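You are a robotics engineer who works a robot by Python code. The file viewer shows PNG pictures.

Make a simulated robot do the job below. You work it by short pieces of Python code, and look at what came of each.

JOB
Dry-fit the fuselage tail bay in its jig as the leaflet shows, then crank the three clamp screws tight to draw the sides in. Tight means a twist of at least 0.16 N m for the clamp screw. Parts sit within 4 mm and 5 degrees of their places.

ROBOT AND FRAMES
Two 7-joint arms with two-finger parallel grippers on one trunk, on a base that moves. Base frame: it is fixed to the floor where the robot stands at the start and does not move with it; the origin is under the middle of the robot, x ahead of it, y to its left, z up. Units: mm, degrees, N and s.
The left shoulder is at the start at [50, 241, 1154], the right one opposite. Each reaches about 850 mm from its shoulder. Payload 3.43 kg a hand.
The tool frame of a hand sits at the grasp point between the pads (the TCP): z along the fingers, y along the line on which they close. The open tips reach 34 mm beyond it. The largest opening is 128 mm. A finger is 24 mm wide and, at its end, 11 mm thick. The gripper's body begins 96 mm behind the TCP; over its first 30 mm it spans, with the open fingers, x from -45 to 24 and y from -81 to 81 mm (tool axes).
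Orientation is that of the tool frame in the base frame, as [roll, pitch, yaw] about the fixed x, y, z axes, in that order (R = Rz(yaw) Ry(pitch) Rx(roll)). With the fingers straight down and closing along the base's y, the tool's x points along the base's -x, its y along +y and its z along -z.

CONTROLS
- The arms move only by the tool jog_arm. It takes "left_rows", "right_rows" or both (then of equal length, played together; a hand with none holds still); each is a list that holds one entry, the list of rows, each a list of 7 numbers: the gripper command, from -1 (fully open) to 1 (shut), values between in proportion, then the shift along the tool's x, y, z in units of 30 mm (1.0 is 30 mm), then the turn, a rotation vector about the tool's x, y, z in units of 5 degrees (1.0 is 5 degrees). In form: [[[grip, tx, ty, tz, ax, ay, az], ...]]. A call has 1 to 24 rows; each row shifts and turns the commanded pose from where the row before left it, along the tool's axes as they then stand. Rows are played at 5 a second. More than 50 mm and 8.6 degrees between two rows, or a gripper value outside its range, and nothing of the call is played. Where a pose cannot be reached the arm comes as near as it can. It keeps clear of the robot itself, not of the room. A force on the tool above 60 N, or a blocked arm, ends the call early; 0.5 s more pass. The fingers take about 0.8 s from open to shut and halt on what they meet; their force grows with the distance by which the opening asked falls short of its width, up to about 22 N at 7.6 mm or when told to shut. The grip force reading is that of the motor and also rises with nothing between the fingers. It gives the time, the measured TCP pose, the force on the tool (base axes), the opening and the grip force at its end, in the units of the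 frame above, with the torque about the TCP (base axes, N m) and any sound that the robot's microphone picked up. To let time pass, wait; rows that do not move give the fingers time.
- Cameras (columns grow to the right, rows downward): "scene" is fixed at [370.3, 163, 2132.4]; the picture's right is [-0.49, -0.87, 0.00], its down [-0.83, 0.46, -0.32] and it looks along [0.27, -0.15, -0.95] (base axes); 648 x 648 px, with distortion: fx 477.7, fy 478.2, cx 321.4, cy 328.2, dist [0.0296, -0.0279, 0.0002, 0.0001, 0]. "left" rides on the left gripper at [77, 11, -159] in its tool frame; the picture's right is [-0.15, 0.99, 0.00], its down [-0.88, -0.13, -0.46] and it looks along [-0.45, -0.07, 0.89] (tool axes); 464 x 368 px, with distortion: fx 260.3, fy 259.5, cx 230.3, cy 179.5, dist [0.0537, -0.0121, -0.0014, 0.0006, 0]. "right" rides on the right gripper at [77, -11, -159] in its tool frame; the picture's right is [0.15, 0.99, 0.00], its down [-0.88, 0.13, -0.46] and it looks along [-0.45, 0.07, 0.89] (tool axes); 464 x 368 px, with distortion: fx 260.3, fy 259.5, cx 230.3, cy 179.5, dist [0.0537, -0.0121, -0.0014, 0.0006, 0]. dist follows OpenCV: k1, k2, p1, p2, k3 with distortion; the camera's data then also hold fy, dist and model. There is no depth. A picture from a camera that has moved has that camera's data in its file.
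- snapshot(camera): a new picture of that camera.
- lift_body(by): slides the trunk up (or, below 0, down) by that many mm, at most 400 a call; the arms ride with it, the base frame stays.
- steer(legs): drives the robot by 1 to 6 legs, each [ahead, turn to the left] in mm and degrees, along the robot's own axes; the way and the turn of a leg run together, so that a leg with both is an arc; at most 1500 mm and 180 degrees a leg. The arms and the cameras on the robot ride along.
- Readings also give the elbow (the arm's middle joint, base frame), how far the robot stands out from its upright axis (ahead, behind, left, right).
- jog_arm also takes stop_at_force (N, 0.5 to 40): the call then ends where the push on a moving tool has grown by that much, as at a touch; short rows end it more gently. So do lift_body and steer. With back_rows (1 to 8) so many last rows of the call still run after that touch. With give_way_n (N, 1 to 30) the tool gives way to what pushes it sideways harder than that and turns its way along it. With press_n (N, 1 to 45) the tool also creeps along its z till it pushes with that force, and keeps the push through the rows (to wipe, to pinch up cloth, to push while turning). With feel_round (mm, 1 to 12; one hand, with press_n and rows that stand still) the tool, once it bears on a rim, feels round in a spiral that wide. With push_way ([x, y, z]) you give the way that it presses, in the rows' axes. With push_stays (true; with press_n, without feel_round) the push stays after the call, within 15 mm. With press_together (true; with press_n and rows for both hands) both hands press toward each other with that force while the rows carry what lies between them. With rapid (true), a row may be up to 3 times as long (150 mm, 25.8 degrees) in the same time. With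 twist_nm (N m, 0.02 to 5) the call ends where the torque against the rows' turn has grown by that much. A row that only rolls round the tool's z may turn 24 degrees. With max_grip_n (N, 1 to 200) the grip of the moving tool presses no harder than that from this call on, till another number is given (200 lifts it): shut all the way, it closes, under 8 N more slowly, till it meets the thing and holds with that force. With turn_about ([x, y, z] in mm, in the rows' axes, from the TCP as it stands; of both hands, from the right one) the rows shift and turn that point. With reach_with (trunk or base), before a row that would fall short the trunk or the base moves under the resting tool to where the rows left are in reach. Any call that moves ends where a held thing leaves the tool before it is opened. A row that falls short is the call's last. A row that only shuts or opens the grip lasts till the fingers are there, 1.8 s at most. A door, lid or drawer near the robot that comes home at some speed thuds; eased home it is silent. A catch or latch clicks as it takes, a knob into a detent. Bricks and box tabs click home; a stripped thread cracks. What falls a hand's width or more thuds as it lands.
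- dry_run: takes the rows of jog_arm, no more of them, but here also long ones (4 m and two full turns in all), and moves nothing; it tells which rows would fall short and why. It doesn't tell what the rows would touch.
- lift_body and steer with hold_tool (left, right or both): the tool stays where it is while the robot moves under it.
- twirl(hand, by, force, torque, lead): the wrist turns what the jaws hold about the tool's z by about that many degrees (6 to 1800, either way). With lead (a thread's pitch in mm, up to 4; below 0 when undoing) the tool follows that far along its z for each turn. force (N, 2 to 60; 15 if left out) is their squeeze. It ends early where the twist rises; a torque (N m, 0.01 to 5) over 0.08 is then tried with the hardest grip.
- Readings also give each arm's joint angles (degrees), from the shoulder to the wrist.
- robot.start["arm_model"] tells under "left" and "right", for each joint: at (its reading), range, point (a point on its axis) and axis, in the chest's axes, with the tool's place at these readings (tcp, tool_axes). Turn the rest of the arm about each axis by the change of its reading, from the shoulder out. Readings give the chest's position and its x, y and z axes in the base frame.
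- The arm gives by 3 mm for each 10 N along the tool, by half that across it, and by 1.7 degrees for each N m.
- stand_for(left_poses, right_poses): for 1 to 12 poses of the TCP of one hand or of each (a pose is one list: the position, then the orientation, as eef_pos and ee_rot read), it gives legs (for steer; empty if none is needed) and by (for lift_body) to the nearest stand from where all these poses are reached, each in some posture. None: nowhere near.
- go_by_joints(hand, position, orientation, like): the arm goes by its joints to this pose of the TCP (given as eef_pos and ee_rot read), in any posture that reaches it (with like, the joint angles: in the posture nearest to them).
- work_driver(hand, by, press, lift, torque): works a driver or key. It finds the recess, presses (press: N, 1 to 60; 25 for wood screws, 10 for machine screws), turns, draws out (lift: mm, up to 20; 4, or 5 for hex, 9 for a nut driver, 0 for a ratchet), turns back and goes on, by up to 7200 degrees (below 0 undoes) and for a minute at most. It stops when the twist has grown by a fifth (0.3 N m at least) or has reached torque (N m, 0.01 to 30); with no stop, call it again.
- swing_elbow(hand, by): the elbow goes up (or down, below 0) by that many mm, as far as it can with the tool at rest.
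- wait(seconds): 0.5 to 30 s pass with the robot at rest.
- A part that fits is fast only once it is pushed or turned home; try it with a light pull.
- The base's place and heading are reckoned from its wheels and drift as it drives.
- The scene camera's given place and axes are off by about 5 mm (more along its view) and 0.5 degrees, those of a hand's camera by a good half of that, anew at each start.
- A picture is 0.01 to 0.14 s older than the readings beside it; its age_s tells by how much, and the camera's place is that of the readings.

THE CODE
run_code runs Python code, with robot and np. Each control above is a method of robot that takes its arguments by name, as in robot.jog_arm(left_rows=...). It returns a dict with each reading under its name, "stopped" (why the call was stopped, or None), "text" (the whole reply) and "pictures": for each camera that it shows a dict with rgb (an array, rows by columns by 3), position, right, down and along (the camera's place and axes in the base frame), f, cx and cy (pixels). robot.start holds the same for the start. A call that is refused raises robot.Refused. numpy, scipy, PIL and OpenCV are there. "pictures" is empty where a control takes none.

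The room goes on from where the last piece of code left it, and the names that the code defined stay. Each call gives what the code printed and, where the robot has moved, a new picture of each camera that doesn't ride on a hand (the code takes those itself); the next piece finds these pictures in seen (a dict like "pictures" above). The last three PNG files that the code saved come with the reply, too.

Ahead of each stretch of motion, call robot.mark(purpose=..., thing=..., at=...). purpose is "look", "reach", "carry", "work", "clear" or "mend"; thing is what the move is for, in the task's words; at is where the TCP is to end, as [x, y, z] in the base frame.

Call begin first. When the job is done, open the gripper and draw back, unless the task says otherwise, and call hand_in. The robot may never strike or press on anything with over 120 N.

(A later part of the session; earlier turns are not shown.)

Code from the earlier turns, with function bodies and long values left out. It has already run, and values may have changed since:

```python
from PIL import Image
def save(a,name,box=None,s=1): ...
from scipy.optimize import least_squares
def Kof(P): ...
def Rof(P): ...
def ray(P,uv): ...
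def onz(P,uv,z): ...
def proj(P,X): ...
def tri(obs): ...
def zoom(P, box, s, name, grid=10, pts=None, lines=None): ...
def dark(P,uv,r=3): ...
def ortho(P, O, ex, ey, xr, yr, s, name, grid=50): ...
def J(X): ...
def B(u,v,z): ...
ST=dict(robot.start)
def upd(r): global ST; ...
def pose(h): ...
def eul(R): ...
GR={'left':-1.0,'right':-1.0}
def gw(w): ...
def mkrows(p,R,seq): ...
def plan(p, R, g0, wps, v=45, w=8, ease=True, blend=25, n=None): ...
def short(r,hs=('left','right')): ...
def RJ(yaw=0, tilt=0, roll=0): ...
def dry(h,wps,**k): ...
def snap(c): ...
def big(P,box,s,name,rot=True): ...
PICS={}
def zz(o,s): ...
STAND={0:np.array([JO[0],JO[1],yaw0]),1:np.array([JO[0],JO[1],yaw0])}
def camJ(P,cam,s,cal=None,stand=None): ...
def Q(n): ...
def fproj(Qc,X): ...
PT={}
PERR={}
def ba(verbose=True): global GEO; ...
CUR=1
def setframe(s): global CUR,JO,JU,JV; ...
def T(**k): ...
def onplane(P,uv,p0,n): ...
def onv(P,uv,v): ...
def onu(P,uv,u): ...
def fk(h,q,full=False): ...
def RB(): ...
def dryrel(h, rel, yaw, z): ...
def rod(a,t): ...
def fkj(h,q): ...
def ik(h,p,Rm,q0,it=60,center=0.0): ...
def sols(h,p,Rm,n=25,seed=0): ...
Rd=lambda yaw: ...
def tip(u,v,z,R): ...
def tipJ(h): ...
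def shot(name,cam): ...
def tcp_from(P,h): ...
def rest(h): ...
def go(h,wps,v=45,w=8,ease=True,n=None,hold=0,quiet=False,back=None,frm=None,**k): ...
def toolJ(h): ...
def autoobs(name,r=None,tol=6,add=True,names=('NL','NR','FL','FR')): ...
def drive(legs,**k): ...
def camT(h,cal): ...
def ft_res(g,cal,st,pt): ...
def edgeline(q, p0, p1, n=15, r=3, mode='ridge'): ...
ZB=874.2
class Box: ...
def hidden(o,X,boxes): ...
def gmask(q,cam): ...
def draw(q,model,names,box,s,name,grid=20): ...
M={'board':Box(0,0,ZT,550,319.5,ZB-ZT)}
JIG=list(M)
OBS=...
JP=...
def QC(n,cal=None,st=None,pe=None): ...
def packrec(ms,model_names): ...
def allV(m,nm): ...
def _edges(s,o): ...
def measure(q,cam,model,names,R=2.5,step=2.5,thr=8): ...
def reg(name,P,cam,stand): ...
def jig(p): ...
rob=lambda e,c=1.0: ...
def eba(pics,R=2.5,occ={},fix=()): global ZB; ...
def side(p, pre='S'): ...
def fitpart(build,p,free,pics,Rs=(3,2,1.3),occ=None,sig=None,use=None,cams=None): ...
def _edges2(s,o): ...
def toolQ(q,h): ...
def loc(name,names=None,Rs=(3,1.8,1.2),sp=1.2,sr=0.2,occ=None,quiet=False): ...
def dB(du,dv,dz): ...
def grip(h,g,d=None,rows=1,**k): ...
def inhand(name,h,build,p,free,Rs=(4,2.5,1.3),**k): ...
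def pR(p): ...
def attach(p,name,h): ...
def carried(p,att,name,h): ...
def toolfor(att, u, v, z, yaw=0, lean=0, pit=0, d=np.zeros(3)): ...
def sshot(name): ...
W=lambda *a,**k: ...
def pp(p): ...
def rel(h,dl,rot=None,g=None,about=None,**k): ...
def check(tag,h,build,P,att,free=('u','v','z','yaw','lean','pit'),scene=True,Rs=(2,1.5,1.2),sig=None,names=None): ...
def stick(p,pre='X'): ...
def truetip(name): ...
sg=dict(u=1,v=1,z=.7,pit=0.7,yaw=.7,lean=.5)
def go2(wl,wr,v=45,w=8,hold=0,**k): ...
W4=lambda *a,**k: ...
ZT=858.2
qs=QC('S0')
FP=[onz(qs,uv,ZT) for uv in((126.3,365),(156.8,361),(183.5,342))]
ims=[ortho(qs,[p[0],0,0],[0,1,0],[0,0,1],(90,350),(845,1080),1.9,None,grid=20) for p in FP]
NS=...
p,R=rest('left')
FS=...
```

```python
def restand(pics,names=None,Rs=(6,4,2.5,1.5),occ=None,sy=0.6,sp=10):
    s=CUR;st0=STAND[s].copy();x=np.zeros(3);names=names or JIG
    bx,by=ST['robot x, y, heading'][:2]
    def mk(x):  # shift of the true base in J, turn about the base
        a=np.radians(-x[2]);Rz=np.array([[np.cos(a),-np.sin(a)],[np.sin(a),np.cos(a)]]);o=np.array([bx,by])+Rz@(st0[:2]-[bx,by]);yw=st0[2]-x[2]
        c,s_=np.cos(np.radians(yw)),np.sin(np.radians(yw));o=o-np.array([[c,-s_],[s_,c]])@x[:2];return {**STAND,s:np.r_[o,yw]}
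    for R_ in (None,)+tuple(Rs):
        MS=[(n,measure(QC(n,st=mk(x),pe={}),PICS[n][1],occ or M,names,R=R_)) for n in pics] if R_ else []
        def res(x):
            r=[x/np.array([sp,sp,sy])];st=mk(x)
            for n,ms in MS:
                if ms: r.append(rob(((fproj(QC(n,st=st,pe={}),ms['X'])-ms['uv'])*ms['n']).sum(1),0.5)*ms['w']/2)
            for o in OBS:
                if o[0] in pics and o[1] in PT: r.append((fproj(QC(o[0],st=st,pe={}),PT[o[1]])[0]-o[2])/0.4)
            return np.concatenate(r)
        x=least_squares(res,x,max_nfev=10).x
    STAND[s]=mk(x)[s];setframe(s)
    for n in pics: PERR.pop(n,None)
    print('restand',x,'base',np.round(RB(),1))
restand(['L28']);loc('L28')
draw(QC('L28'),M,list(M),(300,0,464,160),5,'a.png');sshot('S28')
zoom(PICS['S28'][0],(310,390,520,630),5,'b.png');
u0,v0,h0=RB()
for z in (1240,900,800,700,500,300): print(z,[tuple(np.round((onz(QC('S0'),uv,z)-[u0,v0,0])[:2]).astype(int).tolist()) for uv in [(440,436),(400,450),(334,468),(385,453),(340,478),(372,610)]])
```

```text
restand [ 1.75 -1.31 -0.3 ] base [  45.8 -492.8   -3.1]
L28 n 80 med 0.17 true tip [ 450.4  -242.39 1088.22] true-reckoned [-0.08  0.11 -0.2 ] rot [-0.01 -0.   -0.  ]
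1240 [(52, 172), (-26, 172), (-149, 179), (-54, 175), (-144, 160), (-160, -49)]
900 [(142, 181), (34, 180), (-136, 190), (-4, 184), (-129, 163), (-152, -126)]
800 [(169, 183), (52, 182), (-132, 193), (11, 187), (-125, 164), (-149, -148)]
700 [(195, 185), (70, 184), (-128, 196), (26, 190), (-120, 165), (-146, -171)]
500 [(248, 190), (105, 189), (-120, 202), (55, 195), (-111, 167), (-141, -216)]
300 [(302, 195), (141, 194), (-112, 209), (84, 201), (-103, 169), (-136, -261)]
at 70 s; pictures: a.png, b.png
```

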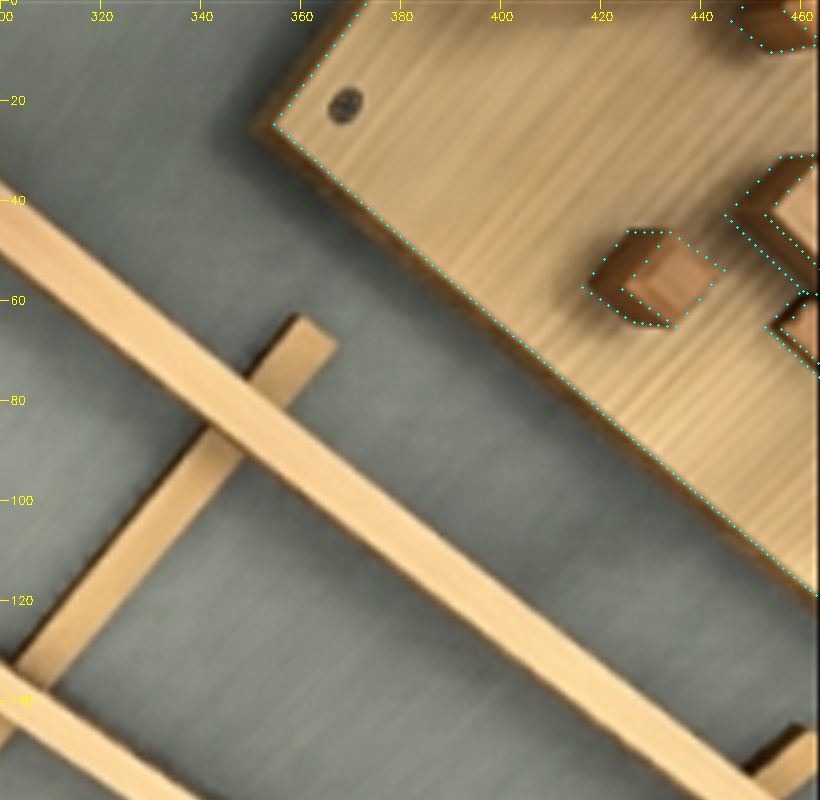

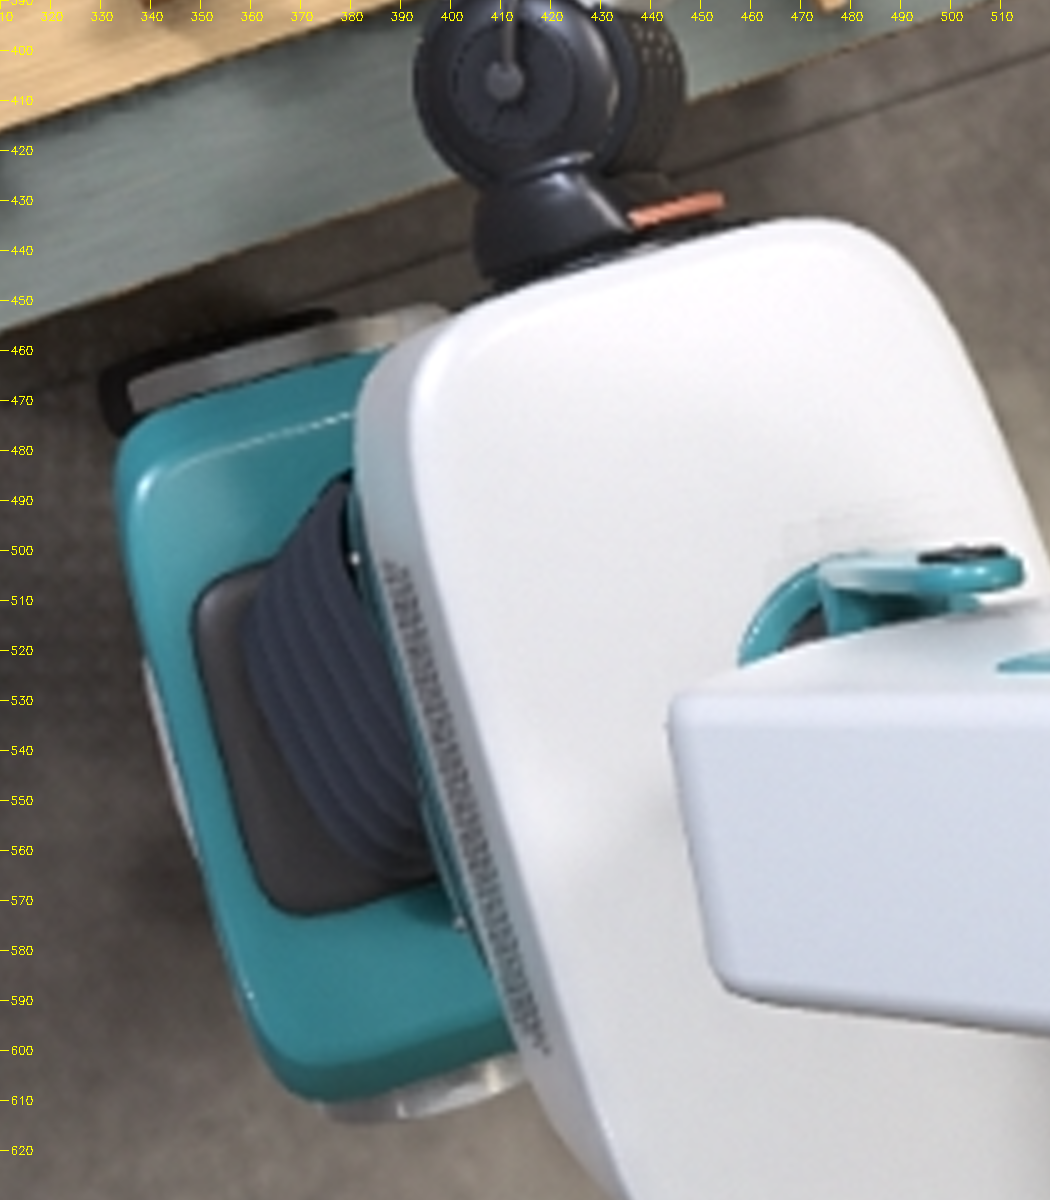

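```python
def TC(**k): return tri([(QC(n),np.array(v,float)) for n,v in k.items()])
print(TC(S0=(221.3,449.3),L0=(319.5,200.3)))
drive([[-500,0]])
shot('L29','left');autoobs('L29',tol=22)
save(PICS['L29'][0]['rgb'],'a.png',s=2)
```

```text
(array([-328.23, -187.47,  994.77]), [array([-0.6,  0.6]), array([-1.1,  0.4])])
t=72.8 stopped=None
 left J=[ -34.31 -211.27 1122.5 ] rot=[-179.9, 0.2, 123.8] F=[0.1, -0.2, -0.5] T=[0.02, 0.02, 0.03] w=30.0 gf=0.0 q=[120.4, 55.7, -89.4, 105.6, -65.7, 109.3, -80.6]
 right J=[ -87.01 -708.88 1113.4 ] rot=[180.0, 0.1, 78.9] F=[-0.4, -0.6, 0.1] T=[0.05, -0.03, 0.02] w=26.2 gf=0.0 q=[123.1, 54.9, -90.0, 115.7, -60.5, 105.3, -115.4]
base [-430.3 -469.6   -1.1] [291.4, 483.2, 1154.6]
L29 []
at 73 s; pictures: scene, a.png
```

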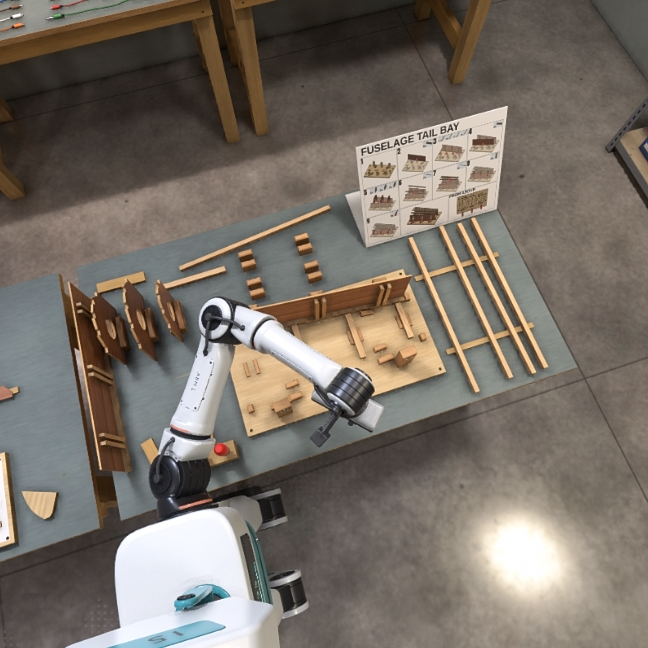

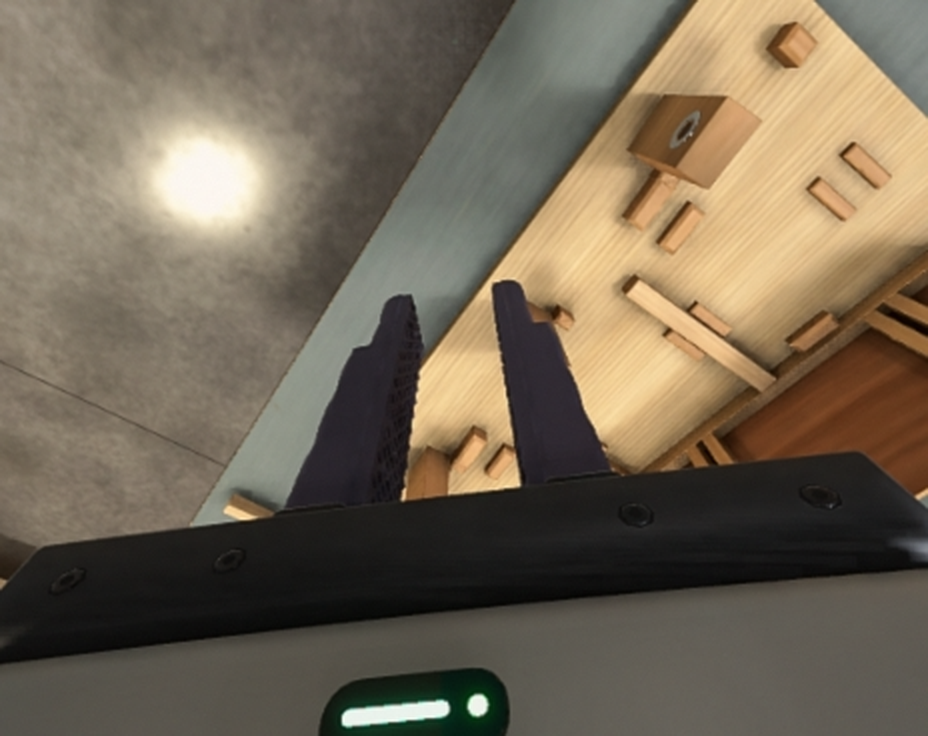

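```python
draw(Q('L29'),M,JIG,(180,0,464,260),3.5,'a.png')
restand(['L29'],Rs=(8,6,4,2.5,1.5));d=loc('L29')
draw(QC('L29'),M,list(M),(180,0,464,260),3.5,'b.png')
X1=fitpart(stick,dict(u=-304,v=319.5,z=ZT,L=181.5,w=16,h=14,yaw=0.6),['u','v','yaw'],['S28'],occ={'f':Box(-381,215,ZT,8,140,125)})
```

```text
restand [-11.31   2.82  -0.38] base [-441.6 -466.8   -1.5]
L29 n 413 med 0.19 true tip [ -43.69 -210.74 1087.06] true-reckoned [-0.04 -0.06 -0.15] rot [ 0.02  0.02 -0.03]
{'S28': (73, 0.06)}
u=-303.86(2.08) v=320.56(0.35) yaw=0.81(0.40)
at 73 s; pictures: a.png, b.png
```

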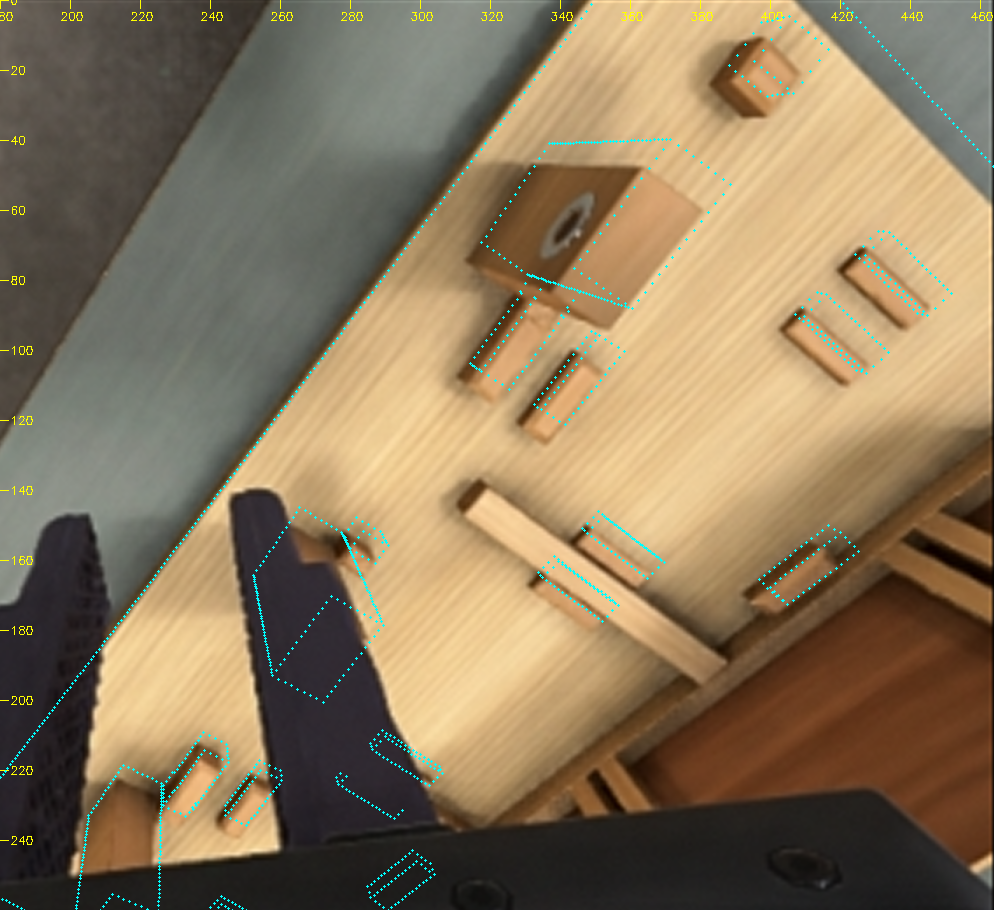

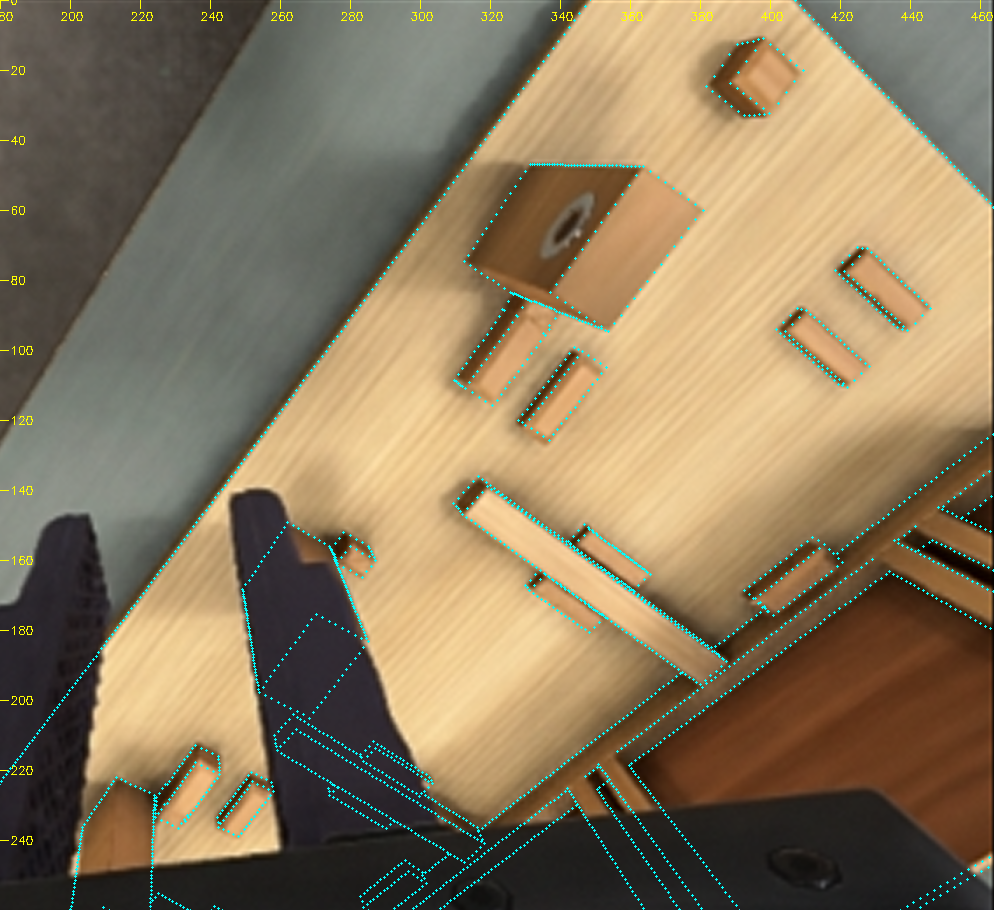

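```python
R1g=RJ(90.8);g1=np.array([-263,321.1,862.])
A=[(tip(-130,-20,1085,RJ(5)),RJ(5)),(tip(-230,200,1060,RJ(65)),RJ(65)),(tip(-260,305,980,RJ(88)),RJ(88)),(tip(g1[0],g1[1],905,R1g),R1g,gw(34))]
print(dry('left',A+[(tip(*g1,R1g),R1g)],n=24))
def chest(): return np.array(ST['chest position']),np.array(ST['chest axes'])
def simpath(h,wps,n=24,dz=0,center=3):
    c,CA=chest();c=c+[0,0,dz];p,R=pose(h);q=np.array(ST[h+'_joint angles'],float)
    for i,(pp_,RR,g) in enumerate(plan(p,R,0,wps,n=n)):
        q,e,pts=ik(h,CA@(pp_-c),CA@RR.as_matrix(),q,it=16,center=center)
        if i%3==2 or e>2: print(i,q.round(),round(e,1),'elbow',J(c+CA.T@pts[3]).round())
simpath('left',A+[(tip(*g1,R1g),R1g)])
```

```text
left hand would fall short: row 7, 8, 9, 10, 11, 12, 13, 14 (row 7: joint 1, 6 at its end (1 is at the shoulder); short by 8.0 mm and 2.0 degrees; another posture of the arm reaches the last pose; with reach_with the robot looks for a place from which the rows are in reach)
2 [128.  67. -96. 110. -65. 112. -71.] 0.0 elbow [-270.   47. 1238.]
5 [ 156.   78. -124.  111.  -67.  115.  -63.] 0.0 elbow [-337.   70. 1222.]
6 [ 170.   79. -139.  109.  -68.  115.  -61.] 8.2 elbow [-352.   72. 1221.]
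7 [ 170.   80. -140.  106.  -70.  115.  -58.] 29.2 elbow [-352.   73. 1219.]
8 [ 170.   80. -143.  103.  -73.  115.  -56.] 48.1 elbow [-351.   73. 1217.]
9 [ 170.   80. -145.   98.  -75.  115.  -55.] 65.3 elbow [-351.   73. 1216.]
10 [ 170.   80. -147.   92.  -78.  115.  -54.] 80.2 elbow [-351.   73. 1217.]
11 [ 170.   81. -147.   87.  -81.  115.  -54.] 92.9 elbow [-352.   75. 1209.]
12 [ 170.   82. -147.   79.  -86.  115.  -56.] 102.4 elbow [-353.   76. 1204.]
13 [ 170.   83. -147.   71.  -90.  115.  -59.] 107.6 elbow [-353.   76. 1201.]
14 [ 170.   82. -147.   61.  -93.  115.  -62.] 107.7 elbow [-353.   76. 1203.]
15 [ 170.   81. -147.   51.  -97.  115.  -66.] 102.6 elbow [-352.   75. 1208.]
16 [ 170.   81. -147.   42. -100.  115.  -69.] 91.4 elbow [-351.   74. 1211.]
17 [ 170.   82. -147.   36. -103.  115.  -69.] 72.8 elbow [-352.   75. 1206.]
18 [ 170.   87. -138.   36. -115.  115.  -66.] 55.0 elbow [-358.   79. 1182.]
19 [ 170.   94. -126.   39. -129.  115.  -64.] 34.0 elbow [-367.   81. 1150.]
20 [ 131.  104.  -95.   56. -120.  113.  -53.] 0.0 elbow [-418.   78. 1117.]
23 [ 125.  107. -109.   53. -107.   96.  -51.] 0.0 elbow [-434.   75. 1108.]
at 73 s; pictures: scene
```

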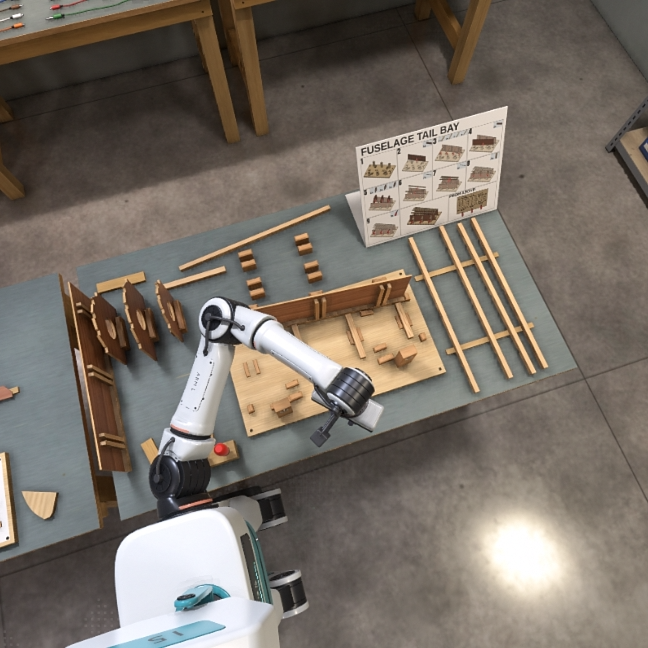

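```python
low=lambda W_,dz:[(w[0]-[0,0,dz],)+tuple(w[1:]) for w in W_]
def dryl(h,wps,per=None):
    # long rows: one per waypoint segment
    p,R=pose(h);seq=plan(p,R,GR[h],wps,n=24,ease=False) if per is None else [(np.array(w[0]),w[1],GR[h]) for w in wps]
    return robot.dry_run(**{h+'_rows':[mkrows(p,R,seq)]})['text']
T_=lambda u,v,z,yaw,tl=0:(tip(u,v,z,RJ(yaw,tl)),RJ(yaw,tl))
X1path=[T_(-130,-20,1085,5),T_(-230,200,1050,65),T_(-260,305,980,88),T_(-263,321,862,90.8)]
back=[T_(-270,300,960,85),T_(-300,200,1000,45),T_(-300,60,1000,5),T_(-218,-31,880,0)]
near=[T_(-240,-20,1000,0),T_(-400,60,1070,0),T_(-585,93,1050,0),T_(-585,93,978,0),T_(-585,93,1160,0),T_(-400,170,1165,45),T_(-200,100,1165,90),T_(0,-70,1130,95),T_(0,-70,995,95)]
for dz in (70,):
    print(dryl('left',low(X1path+back+near,dz),per=1))
```

```text
left hand would fall short: row 10, 11, 12, 13, 14 (row 10: joint 2, 6 at its end (1 is at the shoulder); short by 32.0 mm and 0.0 degrees; another posture of the arm reaches the last pose; with reach_with the robot looks for a place from which the rows are in reach)
at 73 s; pictures: scene
```

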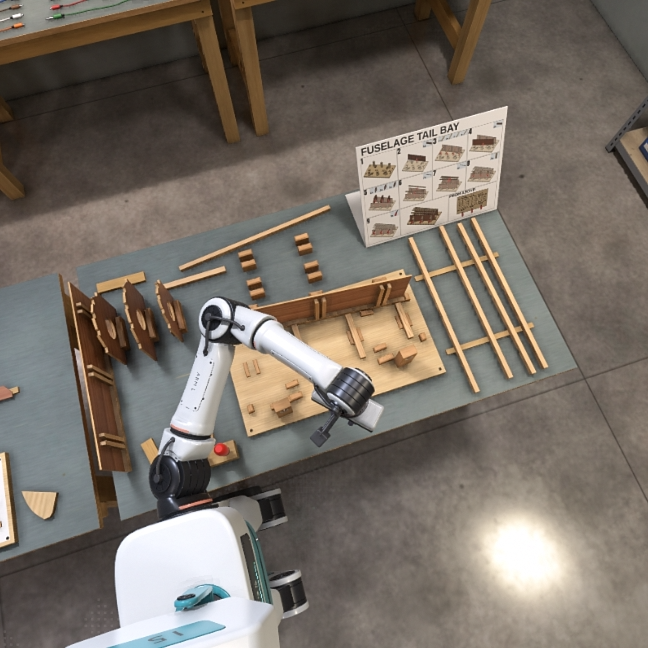

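```python
robot.mark(purpose='reach',thing='longest cross piece',at=list(tip(*g1,R1g)))
r=upd(robot.lift_body(by=70));print(short(r),r['chest position'],r['trunk travel left (down, up)'])
A=[T_(-130,-20,1100,5),T_(-230,200,1055,65),T_(-260,305,980,88),(tip(g1[0],g1[1],905,R1g),R1g,gw(34))]
t=dry('left',A+[(tip(*g1,R1g),R1g)],n=24);print(t)
if t.startswith('every'):
    go('left',A,v=42)
    shot('L30','left');d=loc('L30')
    draw(QC('L30'),{**M,**stick(X1)},list(M)+['X'],(0,0,464,270),3.2,'a.png');
```

```text
t=74.2 stopped=None
 left J=[ -44.04 -210.83 1192.  ] rot=[-180.0, 0.1, 123.8] F=[0.5, -1.0, 0.2] T=[0.04, 0.01, -0.03] w=30.0 gf=0.0 q=[120.5, 55.7, -89.7, 105.6, -65.6, 109.2, -80.6]
 right J=[-101.24 -708.38 1183.1 ] rot=[180.0, 0.1, 78.9] F=[0.2, 0.0, -0.3] T=[-0.02, 0.03, -0.01] w=26.2 gf=0.0 q=[123.2, 54.8, -90.2, 115.7, -60.4, 105.3, -115.4] [291.8, 483.8, 1224.4] [-395.0, 6.0]
left hand would fall short: row 8, 9, 10, 11, 12, 13, 14, 15 (row 8: joint 1, 6 at its end (1 is at the shoulder); short by 25.0 mm and 5.0 degrees; another posture of the arm reaches the last pose; with reach_with the robot looks for a place from which the rows are in reach)
at 74 s; pictures: scene
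```

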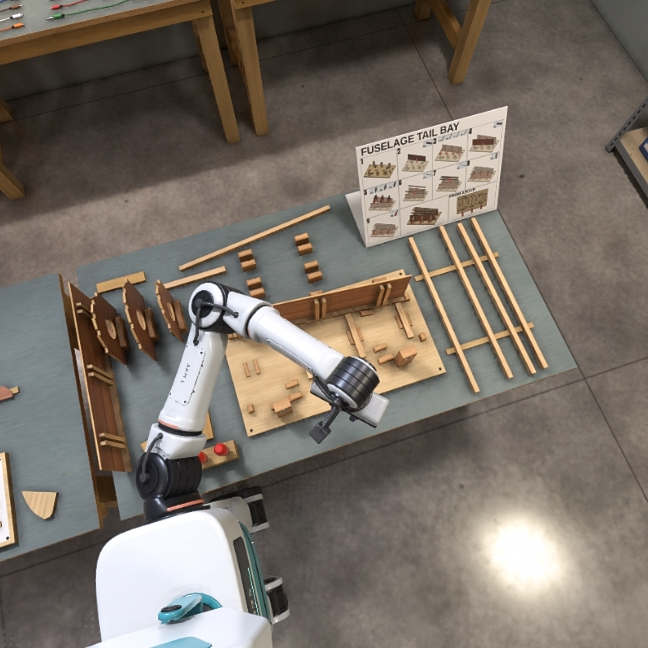

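```python
for z1 in (1000,1030,1060,1080):
    A=[T_(-100,-110,z1+20,-20),T_(-200,-5,z1,10),T_(-290,120,z1+5,45),T_(-275,280,985,84),(tip(g1[0],g1[1],905,R1g),R1g,gw(34))]
    print(z1,dry('left',A+[(tip(*g1,R1g),R1g)],n=24)[:150])
```

```text
1000 every row is in reach
1030 every row is in reach
1060 every row is in reach
1080 every row is in reach
at 74 s; pictures: scene
```

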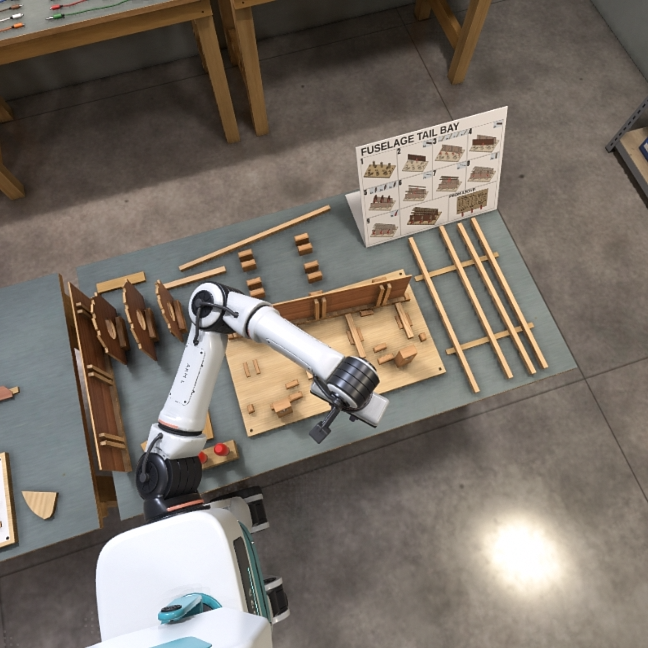

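```python
z1=1042
A=[T_(-100,-110,z1+20,-20),T_(-200,-5,z1,10),T_(-290,120,z1+5,45),T_(-275,280,985,84),(tip(g1[0],g1[1],905,R1g),R1g,gw(34))]
print(dry('left',A,v=42))
go('left',A,v=42)
shot('L30','left');d=loc('L30')
draw(QC('L30'),{**M,**stick(X1)},list(M)+['X'],(0,0,464,270),3.2,'a.png');
```

```text
every row is in reach
t=79.0 stopped=None
 left J=[-263.21  320.14  943.8 ] rot=[179.9, 0.1, -98.8] F=[0.2, -0.3, 0.2] T=[0.0, 0.0, -0.01] w=36.9 gf=0.0 q=[79.9, 103.9, -96.9, 52.8, -77.9, 78.3, -49.9] 
  tip [-264.23  319.52  908.95] err [-1.21 -1.59  3.95] rot [ 0.03 -0.02  0.16] settle [-1.   -0.63 -0.85] cmd-meas before None
   ["left joints allow a turn about the tool's z of: [120.0, -220.0]"]
L30 n 22 med 0.14 true tip [-264.32  319.88  908.78] true-reckoned [-0.1   0.36 -0.17] rot [0.04 0.01 0.  ]
at 79 s; pictures: scene, a.png
```

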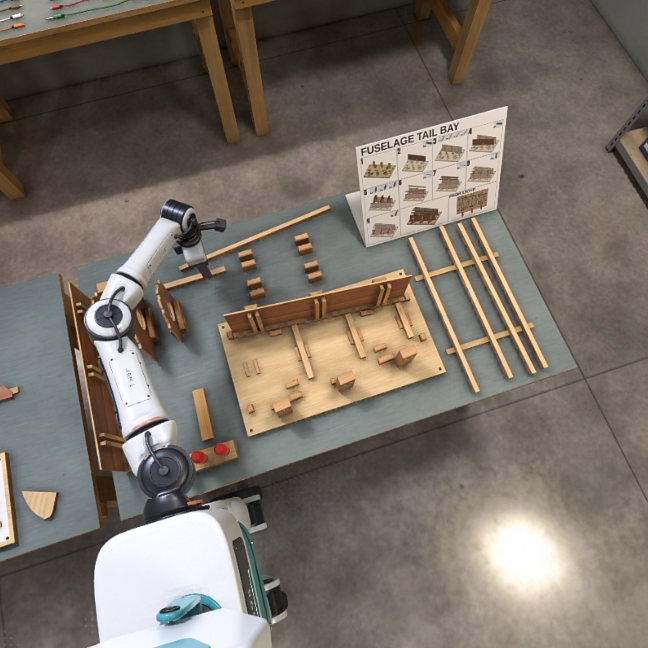

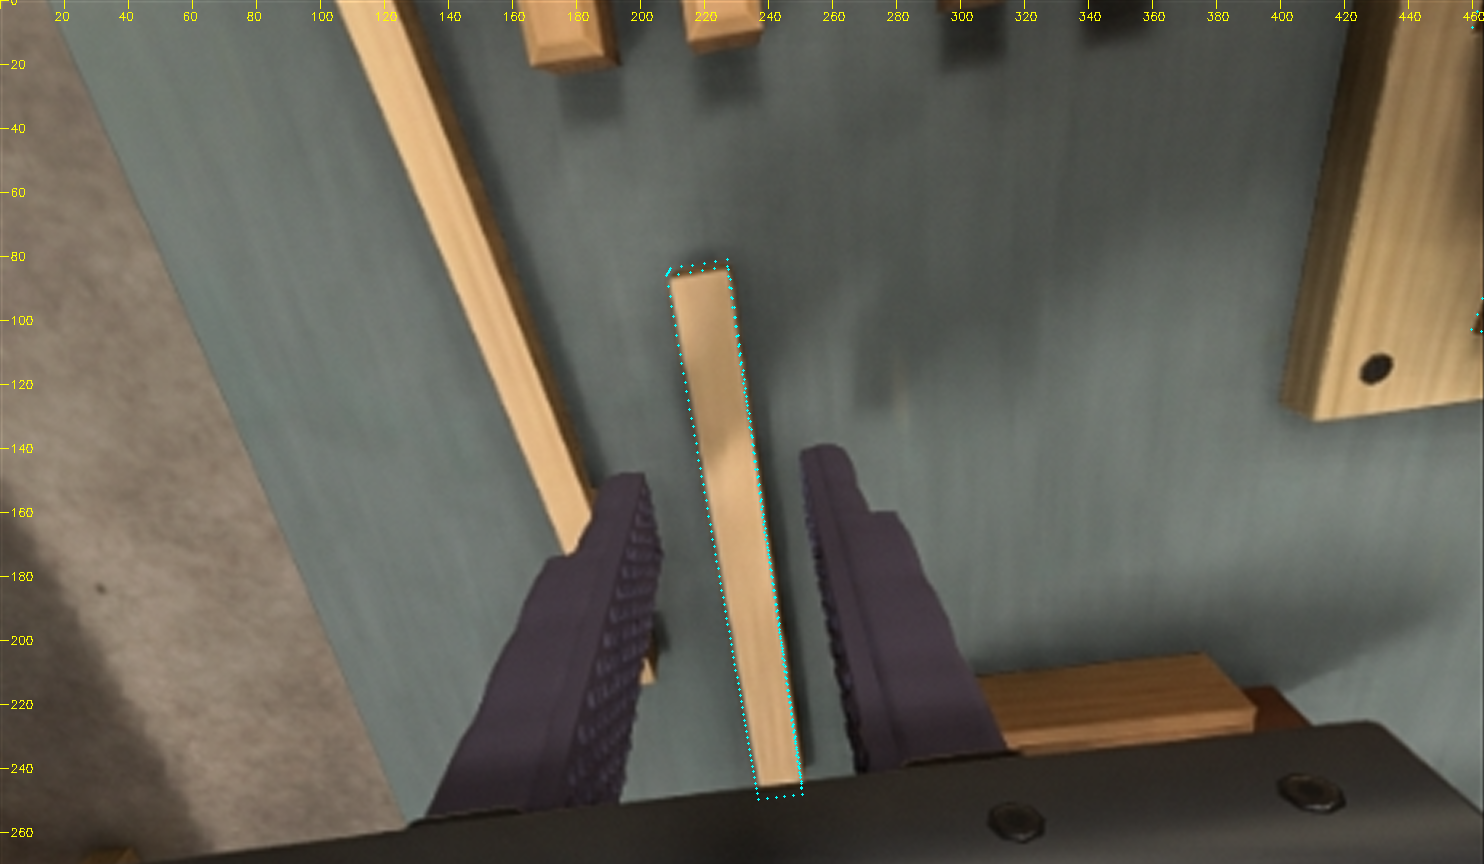

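```python
autoobs('L30');d=loc('L30')
X1=fitpart(stick,X1,['u','v','yaw'],['L30'],Rs=(3,1.5))
ax=np.array([np.cos(np.radians(X1['yaw'])),np.sin(np.radians(X1['yaw'])),0]);g1=np.array([X1['u'],X1['v'],862.5])+41*ax
e=g1-truetip('L30')
rel('left',[(e[0],e[1],e[2]*0.5),e],g=gw(28),v=12)
grip('left',1.0)
shot('L31','left');autoobs('L31');d=loc('L31')
X1=fitpart(stick,X1,['u','v','yaw'],['L31'],Rs=(3,1.5),sig=dict(u=2))
att=attach(X1,'L31','left');print(att)
d=np.zeros(3)
wps=[W(-302,320,900,0),W(-290,280,1045,-12),W(-265,130,1052,-60),W(-240,10,1040,-86),W(-219,0,990,-90),W(JP['c1'],5,ZB+18,-90)]
print(dry('left',wps+[W(JP['c1'],10,ZB,-90)],v=42))
```

```text
L30 [('FL', 0.93, array([-0.12, -1.66]))]
L30 n 13 med 0.19 true tip [-264.2   320.55  908.5 ] true-reckoned [ 0.03  1.03 -0.45] rot [ 0.1  -0.03 -0.07]
{'L30': (132, 0.13)}
u=-304.42(0.25) v=320.52(0.08) yaw=0.95(0.10)
t=80.7 stopped=None
 left J=[-262.07  322.97  896.1 ] rot=[179.8, 0.2, -98.7] F=[0.2, -1.0, 0.0] T=[-0.02, -0.01, -0.03] w=27.9 gf=0.0 q=[78.7, 99.5, -108.8, 47.8, -67.6, 69.8, -53.3] 
  tip [-262.75  322.42  860.5 ] err [ 0.73  2.32 -2.45] rot [0.07 0.1  0.03] settle [-0.63 -0.49 -1.6 ] cmd-meas before [ 1.21  1.59 -3.95]
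   ["left joints allow a turn about the tool's z of: [120.0, -220.0]"]
t=81.3 stopped=None
 left J=[-262.17  322.95  896.1 ] rot=[179.8, 0.2, -98.7] F=[-0.8, 0.2, 0.4] T=[0.03, 0.0, 0.01] w=15.0 gf=22.4 q=[78.7, 99.4, -108.8, 47.8, -67.6, 69.8, -53.3] tip [-262.28  322.83  862.1 ]
L31 []
L31 n 7 med 0.82 true tip [-263.1   322.32  860.66] true-reckoned [-0.26 -0.2   0.23] rot [-0.03  0.02 -0.01]
{'L31': (53, 0.12)}
u=-304.91(0.19) v=321.72(0.15) yaw=1.14(0.15)
(array([-41.8 ,  -0.13,  36.56]), array([[ 1., -0., -0.],
       [-0., -1.,  0.],
       [-0., -0., -1.]]))
every row is in reach
at 81 s; pictures: scene
```

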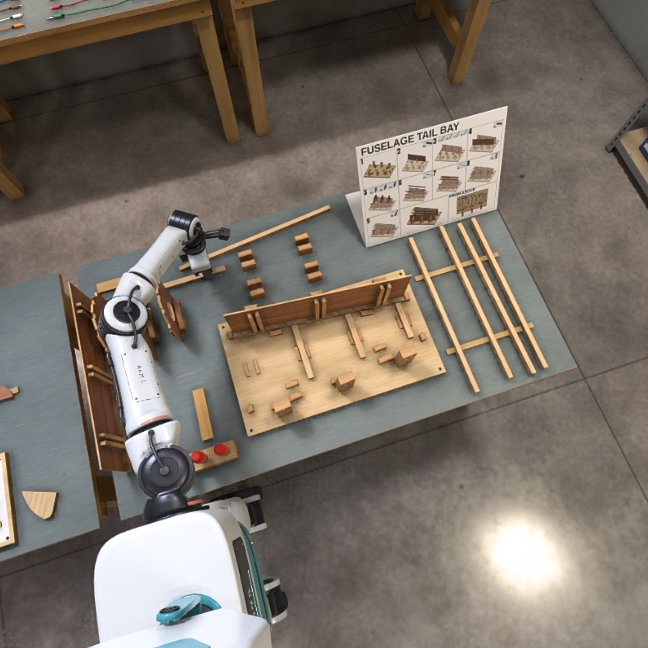

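```python
wps=[W(-302,321,900,0),W(-290,305,1000,-8),W(-280,265,1048,-22),W(-262,130,1052,-62),W(-240,10,1040,-86),W(-219,0,990,-90),W(JP['c1'],5,ZB+18,-90)]
print(dry('left',wps,v=42))
robot.mark(purpose='carry',thing='longest cross piece',at=list(W(JP['c1'],10,ZB,-90)[0]))
go('left',wps,v=42,hold=1)
shot('L32','left');autoobs('L32')
x,d=check('32','left',stick,X1,att,scene=False,sig=sg)
draw(QC('L32'),{**M,**stick(x)},list(M)+['X'],(0,0,464,270),3.2,'a.png');
```

```text
every row is in reach
t=85.9 stopped=None
 left J=[-220.33  -36.44  931.  ] rot=[-179.9, 0.4, 170.1] F=[-1.2, -0.6, -0.7] T=[0.04, -0.01, 0.02] w=15.0 gf=21.7 q=[68.3, 114.5, -89.2, 136.7, -98.3, 70.7, -64.8] 
  tip [-220.43  -35.46  897.1 ] err [-1.94  1.2   0.95] rot [-0.1  -0.23 -0.17] settle [-0.06  0.75  0.1 ] cmd-meas before [-0.66 -2.41  2.52]
   ["left joints allow a turn about the tool's z of: [100.0, -240.0]"]
L32 []
L32 n 395 med 0.21 true tip [-219.95  -35.61  895.89] true-reckoned [ 0.48 -0.15 -1.22] rot [0.11 0.02 0.  ]
carried u=-219.60 v=6.21 z=893.69 yaw=-90.17 lean=0.04 pit=0.36
{'L32': (66, 0.21)}
u=-219.65(0.19) v=6.24(0.37) z=893.66(0.69) yaw=-90.17(0.19) lean=-0.04(0.48) pit=0.24(0.63)
at 86 s; pictures: scene, a.png
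```

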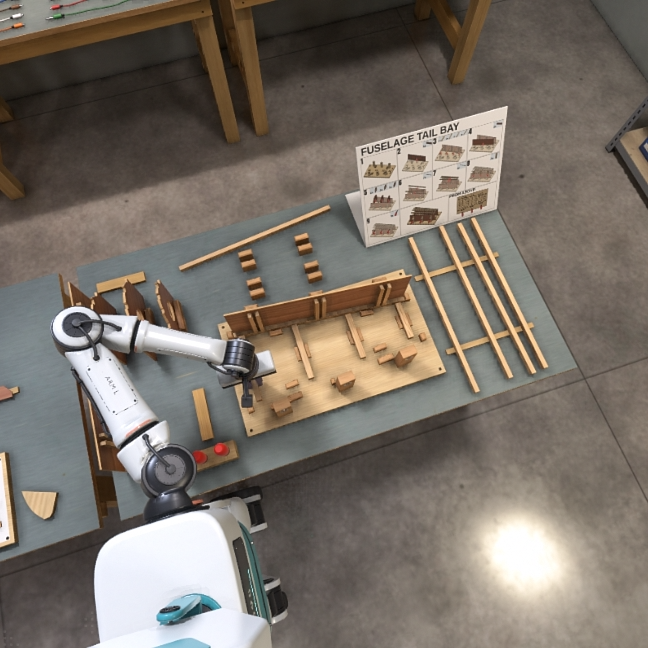

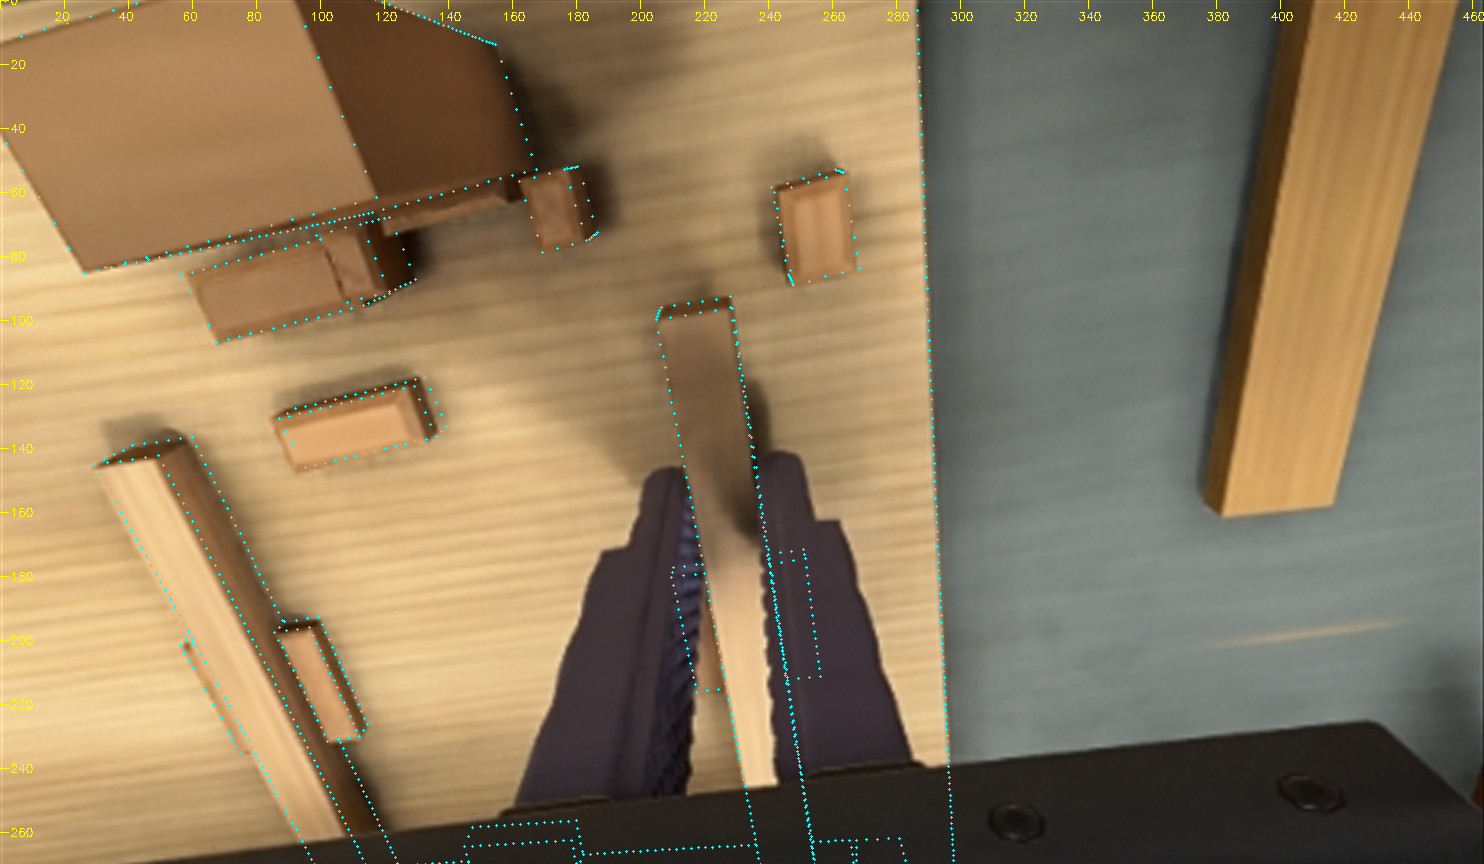

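```python
def seat(tag,h,build,P,att,x,tu,tv,tz,tyaw,zmid,over=3,f=7,sig=sg,tol=0.45,scene=False,names=None):
    # two flowing steps: onto the line just above the seat, then in with a force guard
    du,dv=tu-x['u'],tv-x['v']
    rel(h,[(du,dv,(zmid-x['z'])*0.5),(du,dv,zmid-x['z'])],rot=(0,0,tyaw-x['yaw']),about=(x['u'],x['v'],x['z']),v=4,ease=False,stop_at_force=5,quiet=True)
    x,d=check(tag+'a',h,build,P,att,scene=scene,sig=sig,names=names)
    du,dv=tu-x['u'],tv-x['v']
    r=rel(h,[(du,dv,-0.3),(du,dv,tz-x['z']-over)],rot=(0,0,tyaw-x['yaw']),about=(x['u'],x['v'],x['z']),v=3,ease=False,stop_at_force=f)
    return check(tag+'b',h,build,P,att,scene=scene,sig=sig,names=names)
x,d=seat('33','left',stick,X1,att,x,-218.3,9.6,ZB,-90,885)
```

```text
L33a n 391 med 0.20 true tip [-217.54  -32.55  887.6 ] true-reckoned [-0.5  -0.12 -0.31] rot [ 0.09  0.1  -0.01]
carried u=-217.21 v=9.27 z=885.38 yaw=-90.13 lean=0.05 pit=0.32
{'L33a': (66, 0.2)}
u=-217.26(0.19) v=9.29(0.36) z=885.35(0.69) yaw=-90.13(0.19) lean=-0.05(0.48) pit=0.21(0.63)
t=88.6 stopped=stopped in row 5 (left hand): the force on the tool changed by as much as was asked; the commanded pose now lies on the row's line, as far along as the tool got
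 left J=[-216.94  -33.12  913.7 ] rot=[-179.9, 0.4, 170.1] F=[0.6, -0.3, 1.2] T=[-0.03, -0.01, -0.01] w=15.0 gf=22.0 q=[66.6, 112.9, -91.5, 135.1, -100.8, 67.6, -64.2] 
  tip [-218.14  -34.14  879.1 ] err [-0.19 -1.96  3.85] rot [-0.04  0.09 -0.11] settle [-1.26 -1.19 -0.6 ] cmd-meas before [-1.87  0.32  0.54]
   ["left joints allow a turn about the tool's z of: [110.0, -240.0]", "stopped in row 5 (left hand): the force on the tool changed by as much as was asked; the commanded pose now lies on the row's line, as far along as the tool got"]
L33b n 399 med 0.20 true tip [-218.23  -33.16  878.83] true-reckoned [-0.09  0.98 -0.28] rot [ 0.1   0.12 -0.02]
carried u=-217.90 v=8.66 z=876.55 yaw=-90.13 lean=0.09 pit=0.25
{'L33b': (68, 0.19)}
u=-218.00(0.19) v=8.70(0.36) z=876.52(0.69) yaw=-90.10(0.19) lean=0.01(0.49) pit=0.13(0.63)
at 89 s; pictures: scene
```

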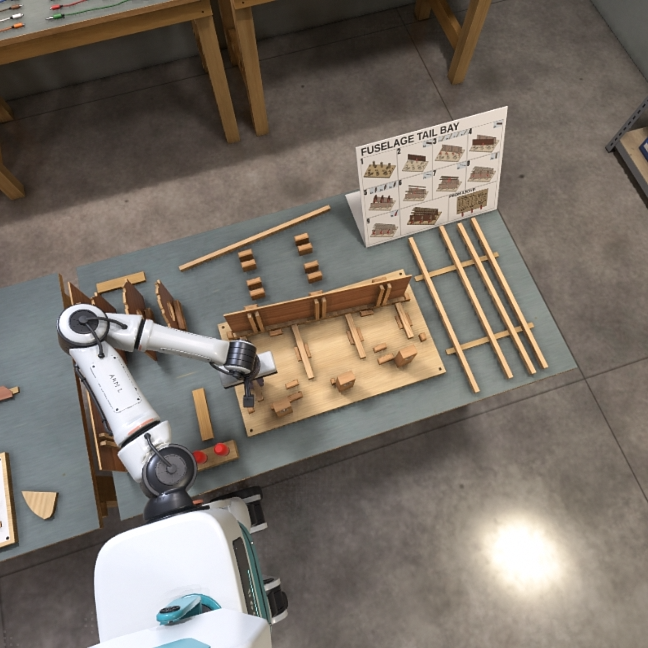

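```python
M['X1']=stick({**x,'z':ZB,'pit':0,'lean':0})['X']
robot.mark(purpose='clear',thing='longest cross piece',at=list(tip(-235,0,1065,RJ(-20))))
grip('left',gw(30))
p,R=rest('left')
A=[(p+dB(0,4,55),R),T_(-235,20,1070,-22)+(gw(44),)]
print(dry('left',A));go('left',A,v=42)
shot('L34','left');autoobs('L34');loc('L34')
robot.mark(purpose='reach',thing='near side panel',at=list(tip(-585,93,1040,RJ(0))))
drive([[0,26]])
shot('L35','left');autoobs('L35',tol=14)
draw(QC('L34'),M,list(M),(0,0,464,270),3,'a.png');draw(QC('L35'),M,list(M),(0,0,464,270),3.2,'b.png');
```

```text
t=89.5 stopped=None
 left J=[-216.94  -33.12  913.7 ] rot=[-179.9, 0.4, 170.1] F=[0.4, -0.1, -0.5] T=[-0.01, -0.02, -0.01] w=30.1 gf=0.1 q=[66.6, 112.9, -91.5, 135.1, -100.8, 67.6, -64.2] tip [-216.88  -32.88  879.7 ]
every row is in reach
t=91.2 stopped=None
 left J=[-230.47   18.74 1103.4 ] rot=[179.8, 0.0, 148.6] F=[-0.3, -0.3, -0.4] T=[0.06, -0.01, -0.01] w=43.7 gf=0.1 q=[77.5, 121.7, -59.9, 126.1, -73.2, 101.6, -102.2] 
  tip [-231.68   20.31 1068.68] err [ 3.35  0.26 -1.32] rot [ 0.03 -0.11  0.11] settle [-1.18  1.51 -0.72] cmd-meas before [-0.   -0.01 -0.  ]
   ["left joints allow a turn about the tool's z of: [70.0, -290.0]"]
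L34 []
L34 n 515 med 0.18 true tip [-231.8    20.07 1068.56] true-reckoned [-0.12 -0.24 -0.13] rot [-0.02  0.08  0.06]
t=93.2 stopped=None
 left J=[-469.75   65.41 1103.6 ] rot=[179.9, 0.1, 174.9] F=[0.2, -0.3, 0.2] T=[0.01, 0.01, -0.01] w=43.7 gf=0.2 q=[77.5, 121.8, -60.0, 126.1, -73.2, 101.4, -102.4]
 right J=[ -30.31 -530.99 1184.1 ] rot=[179.9, 0.1, 105.3] F=[0.3, 0.4, -1.2] T=[0.02, 0.01, -0.03] w=26.2 gf=0.0 q=[122.2, 55.3, -90.3, 116.8, -61.3, 104.4, -115.2]
base [-445.4 -469.3   24.8] [292.4, 484.3, 1232.0]
L35 [('FL', 0.95, array([ 4.08, -1.73]))]
at 93 s; pictures: scene, a.png, b.png
```

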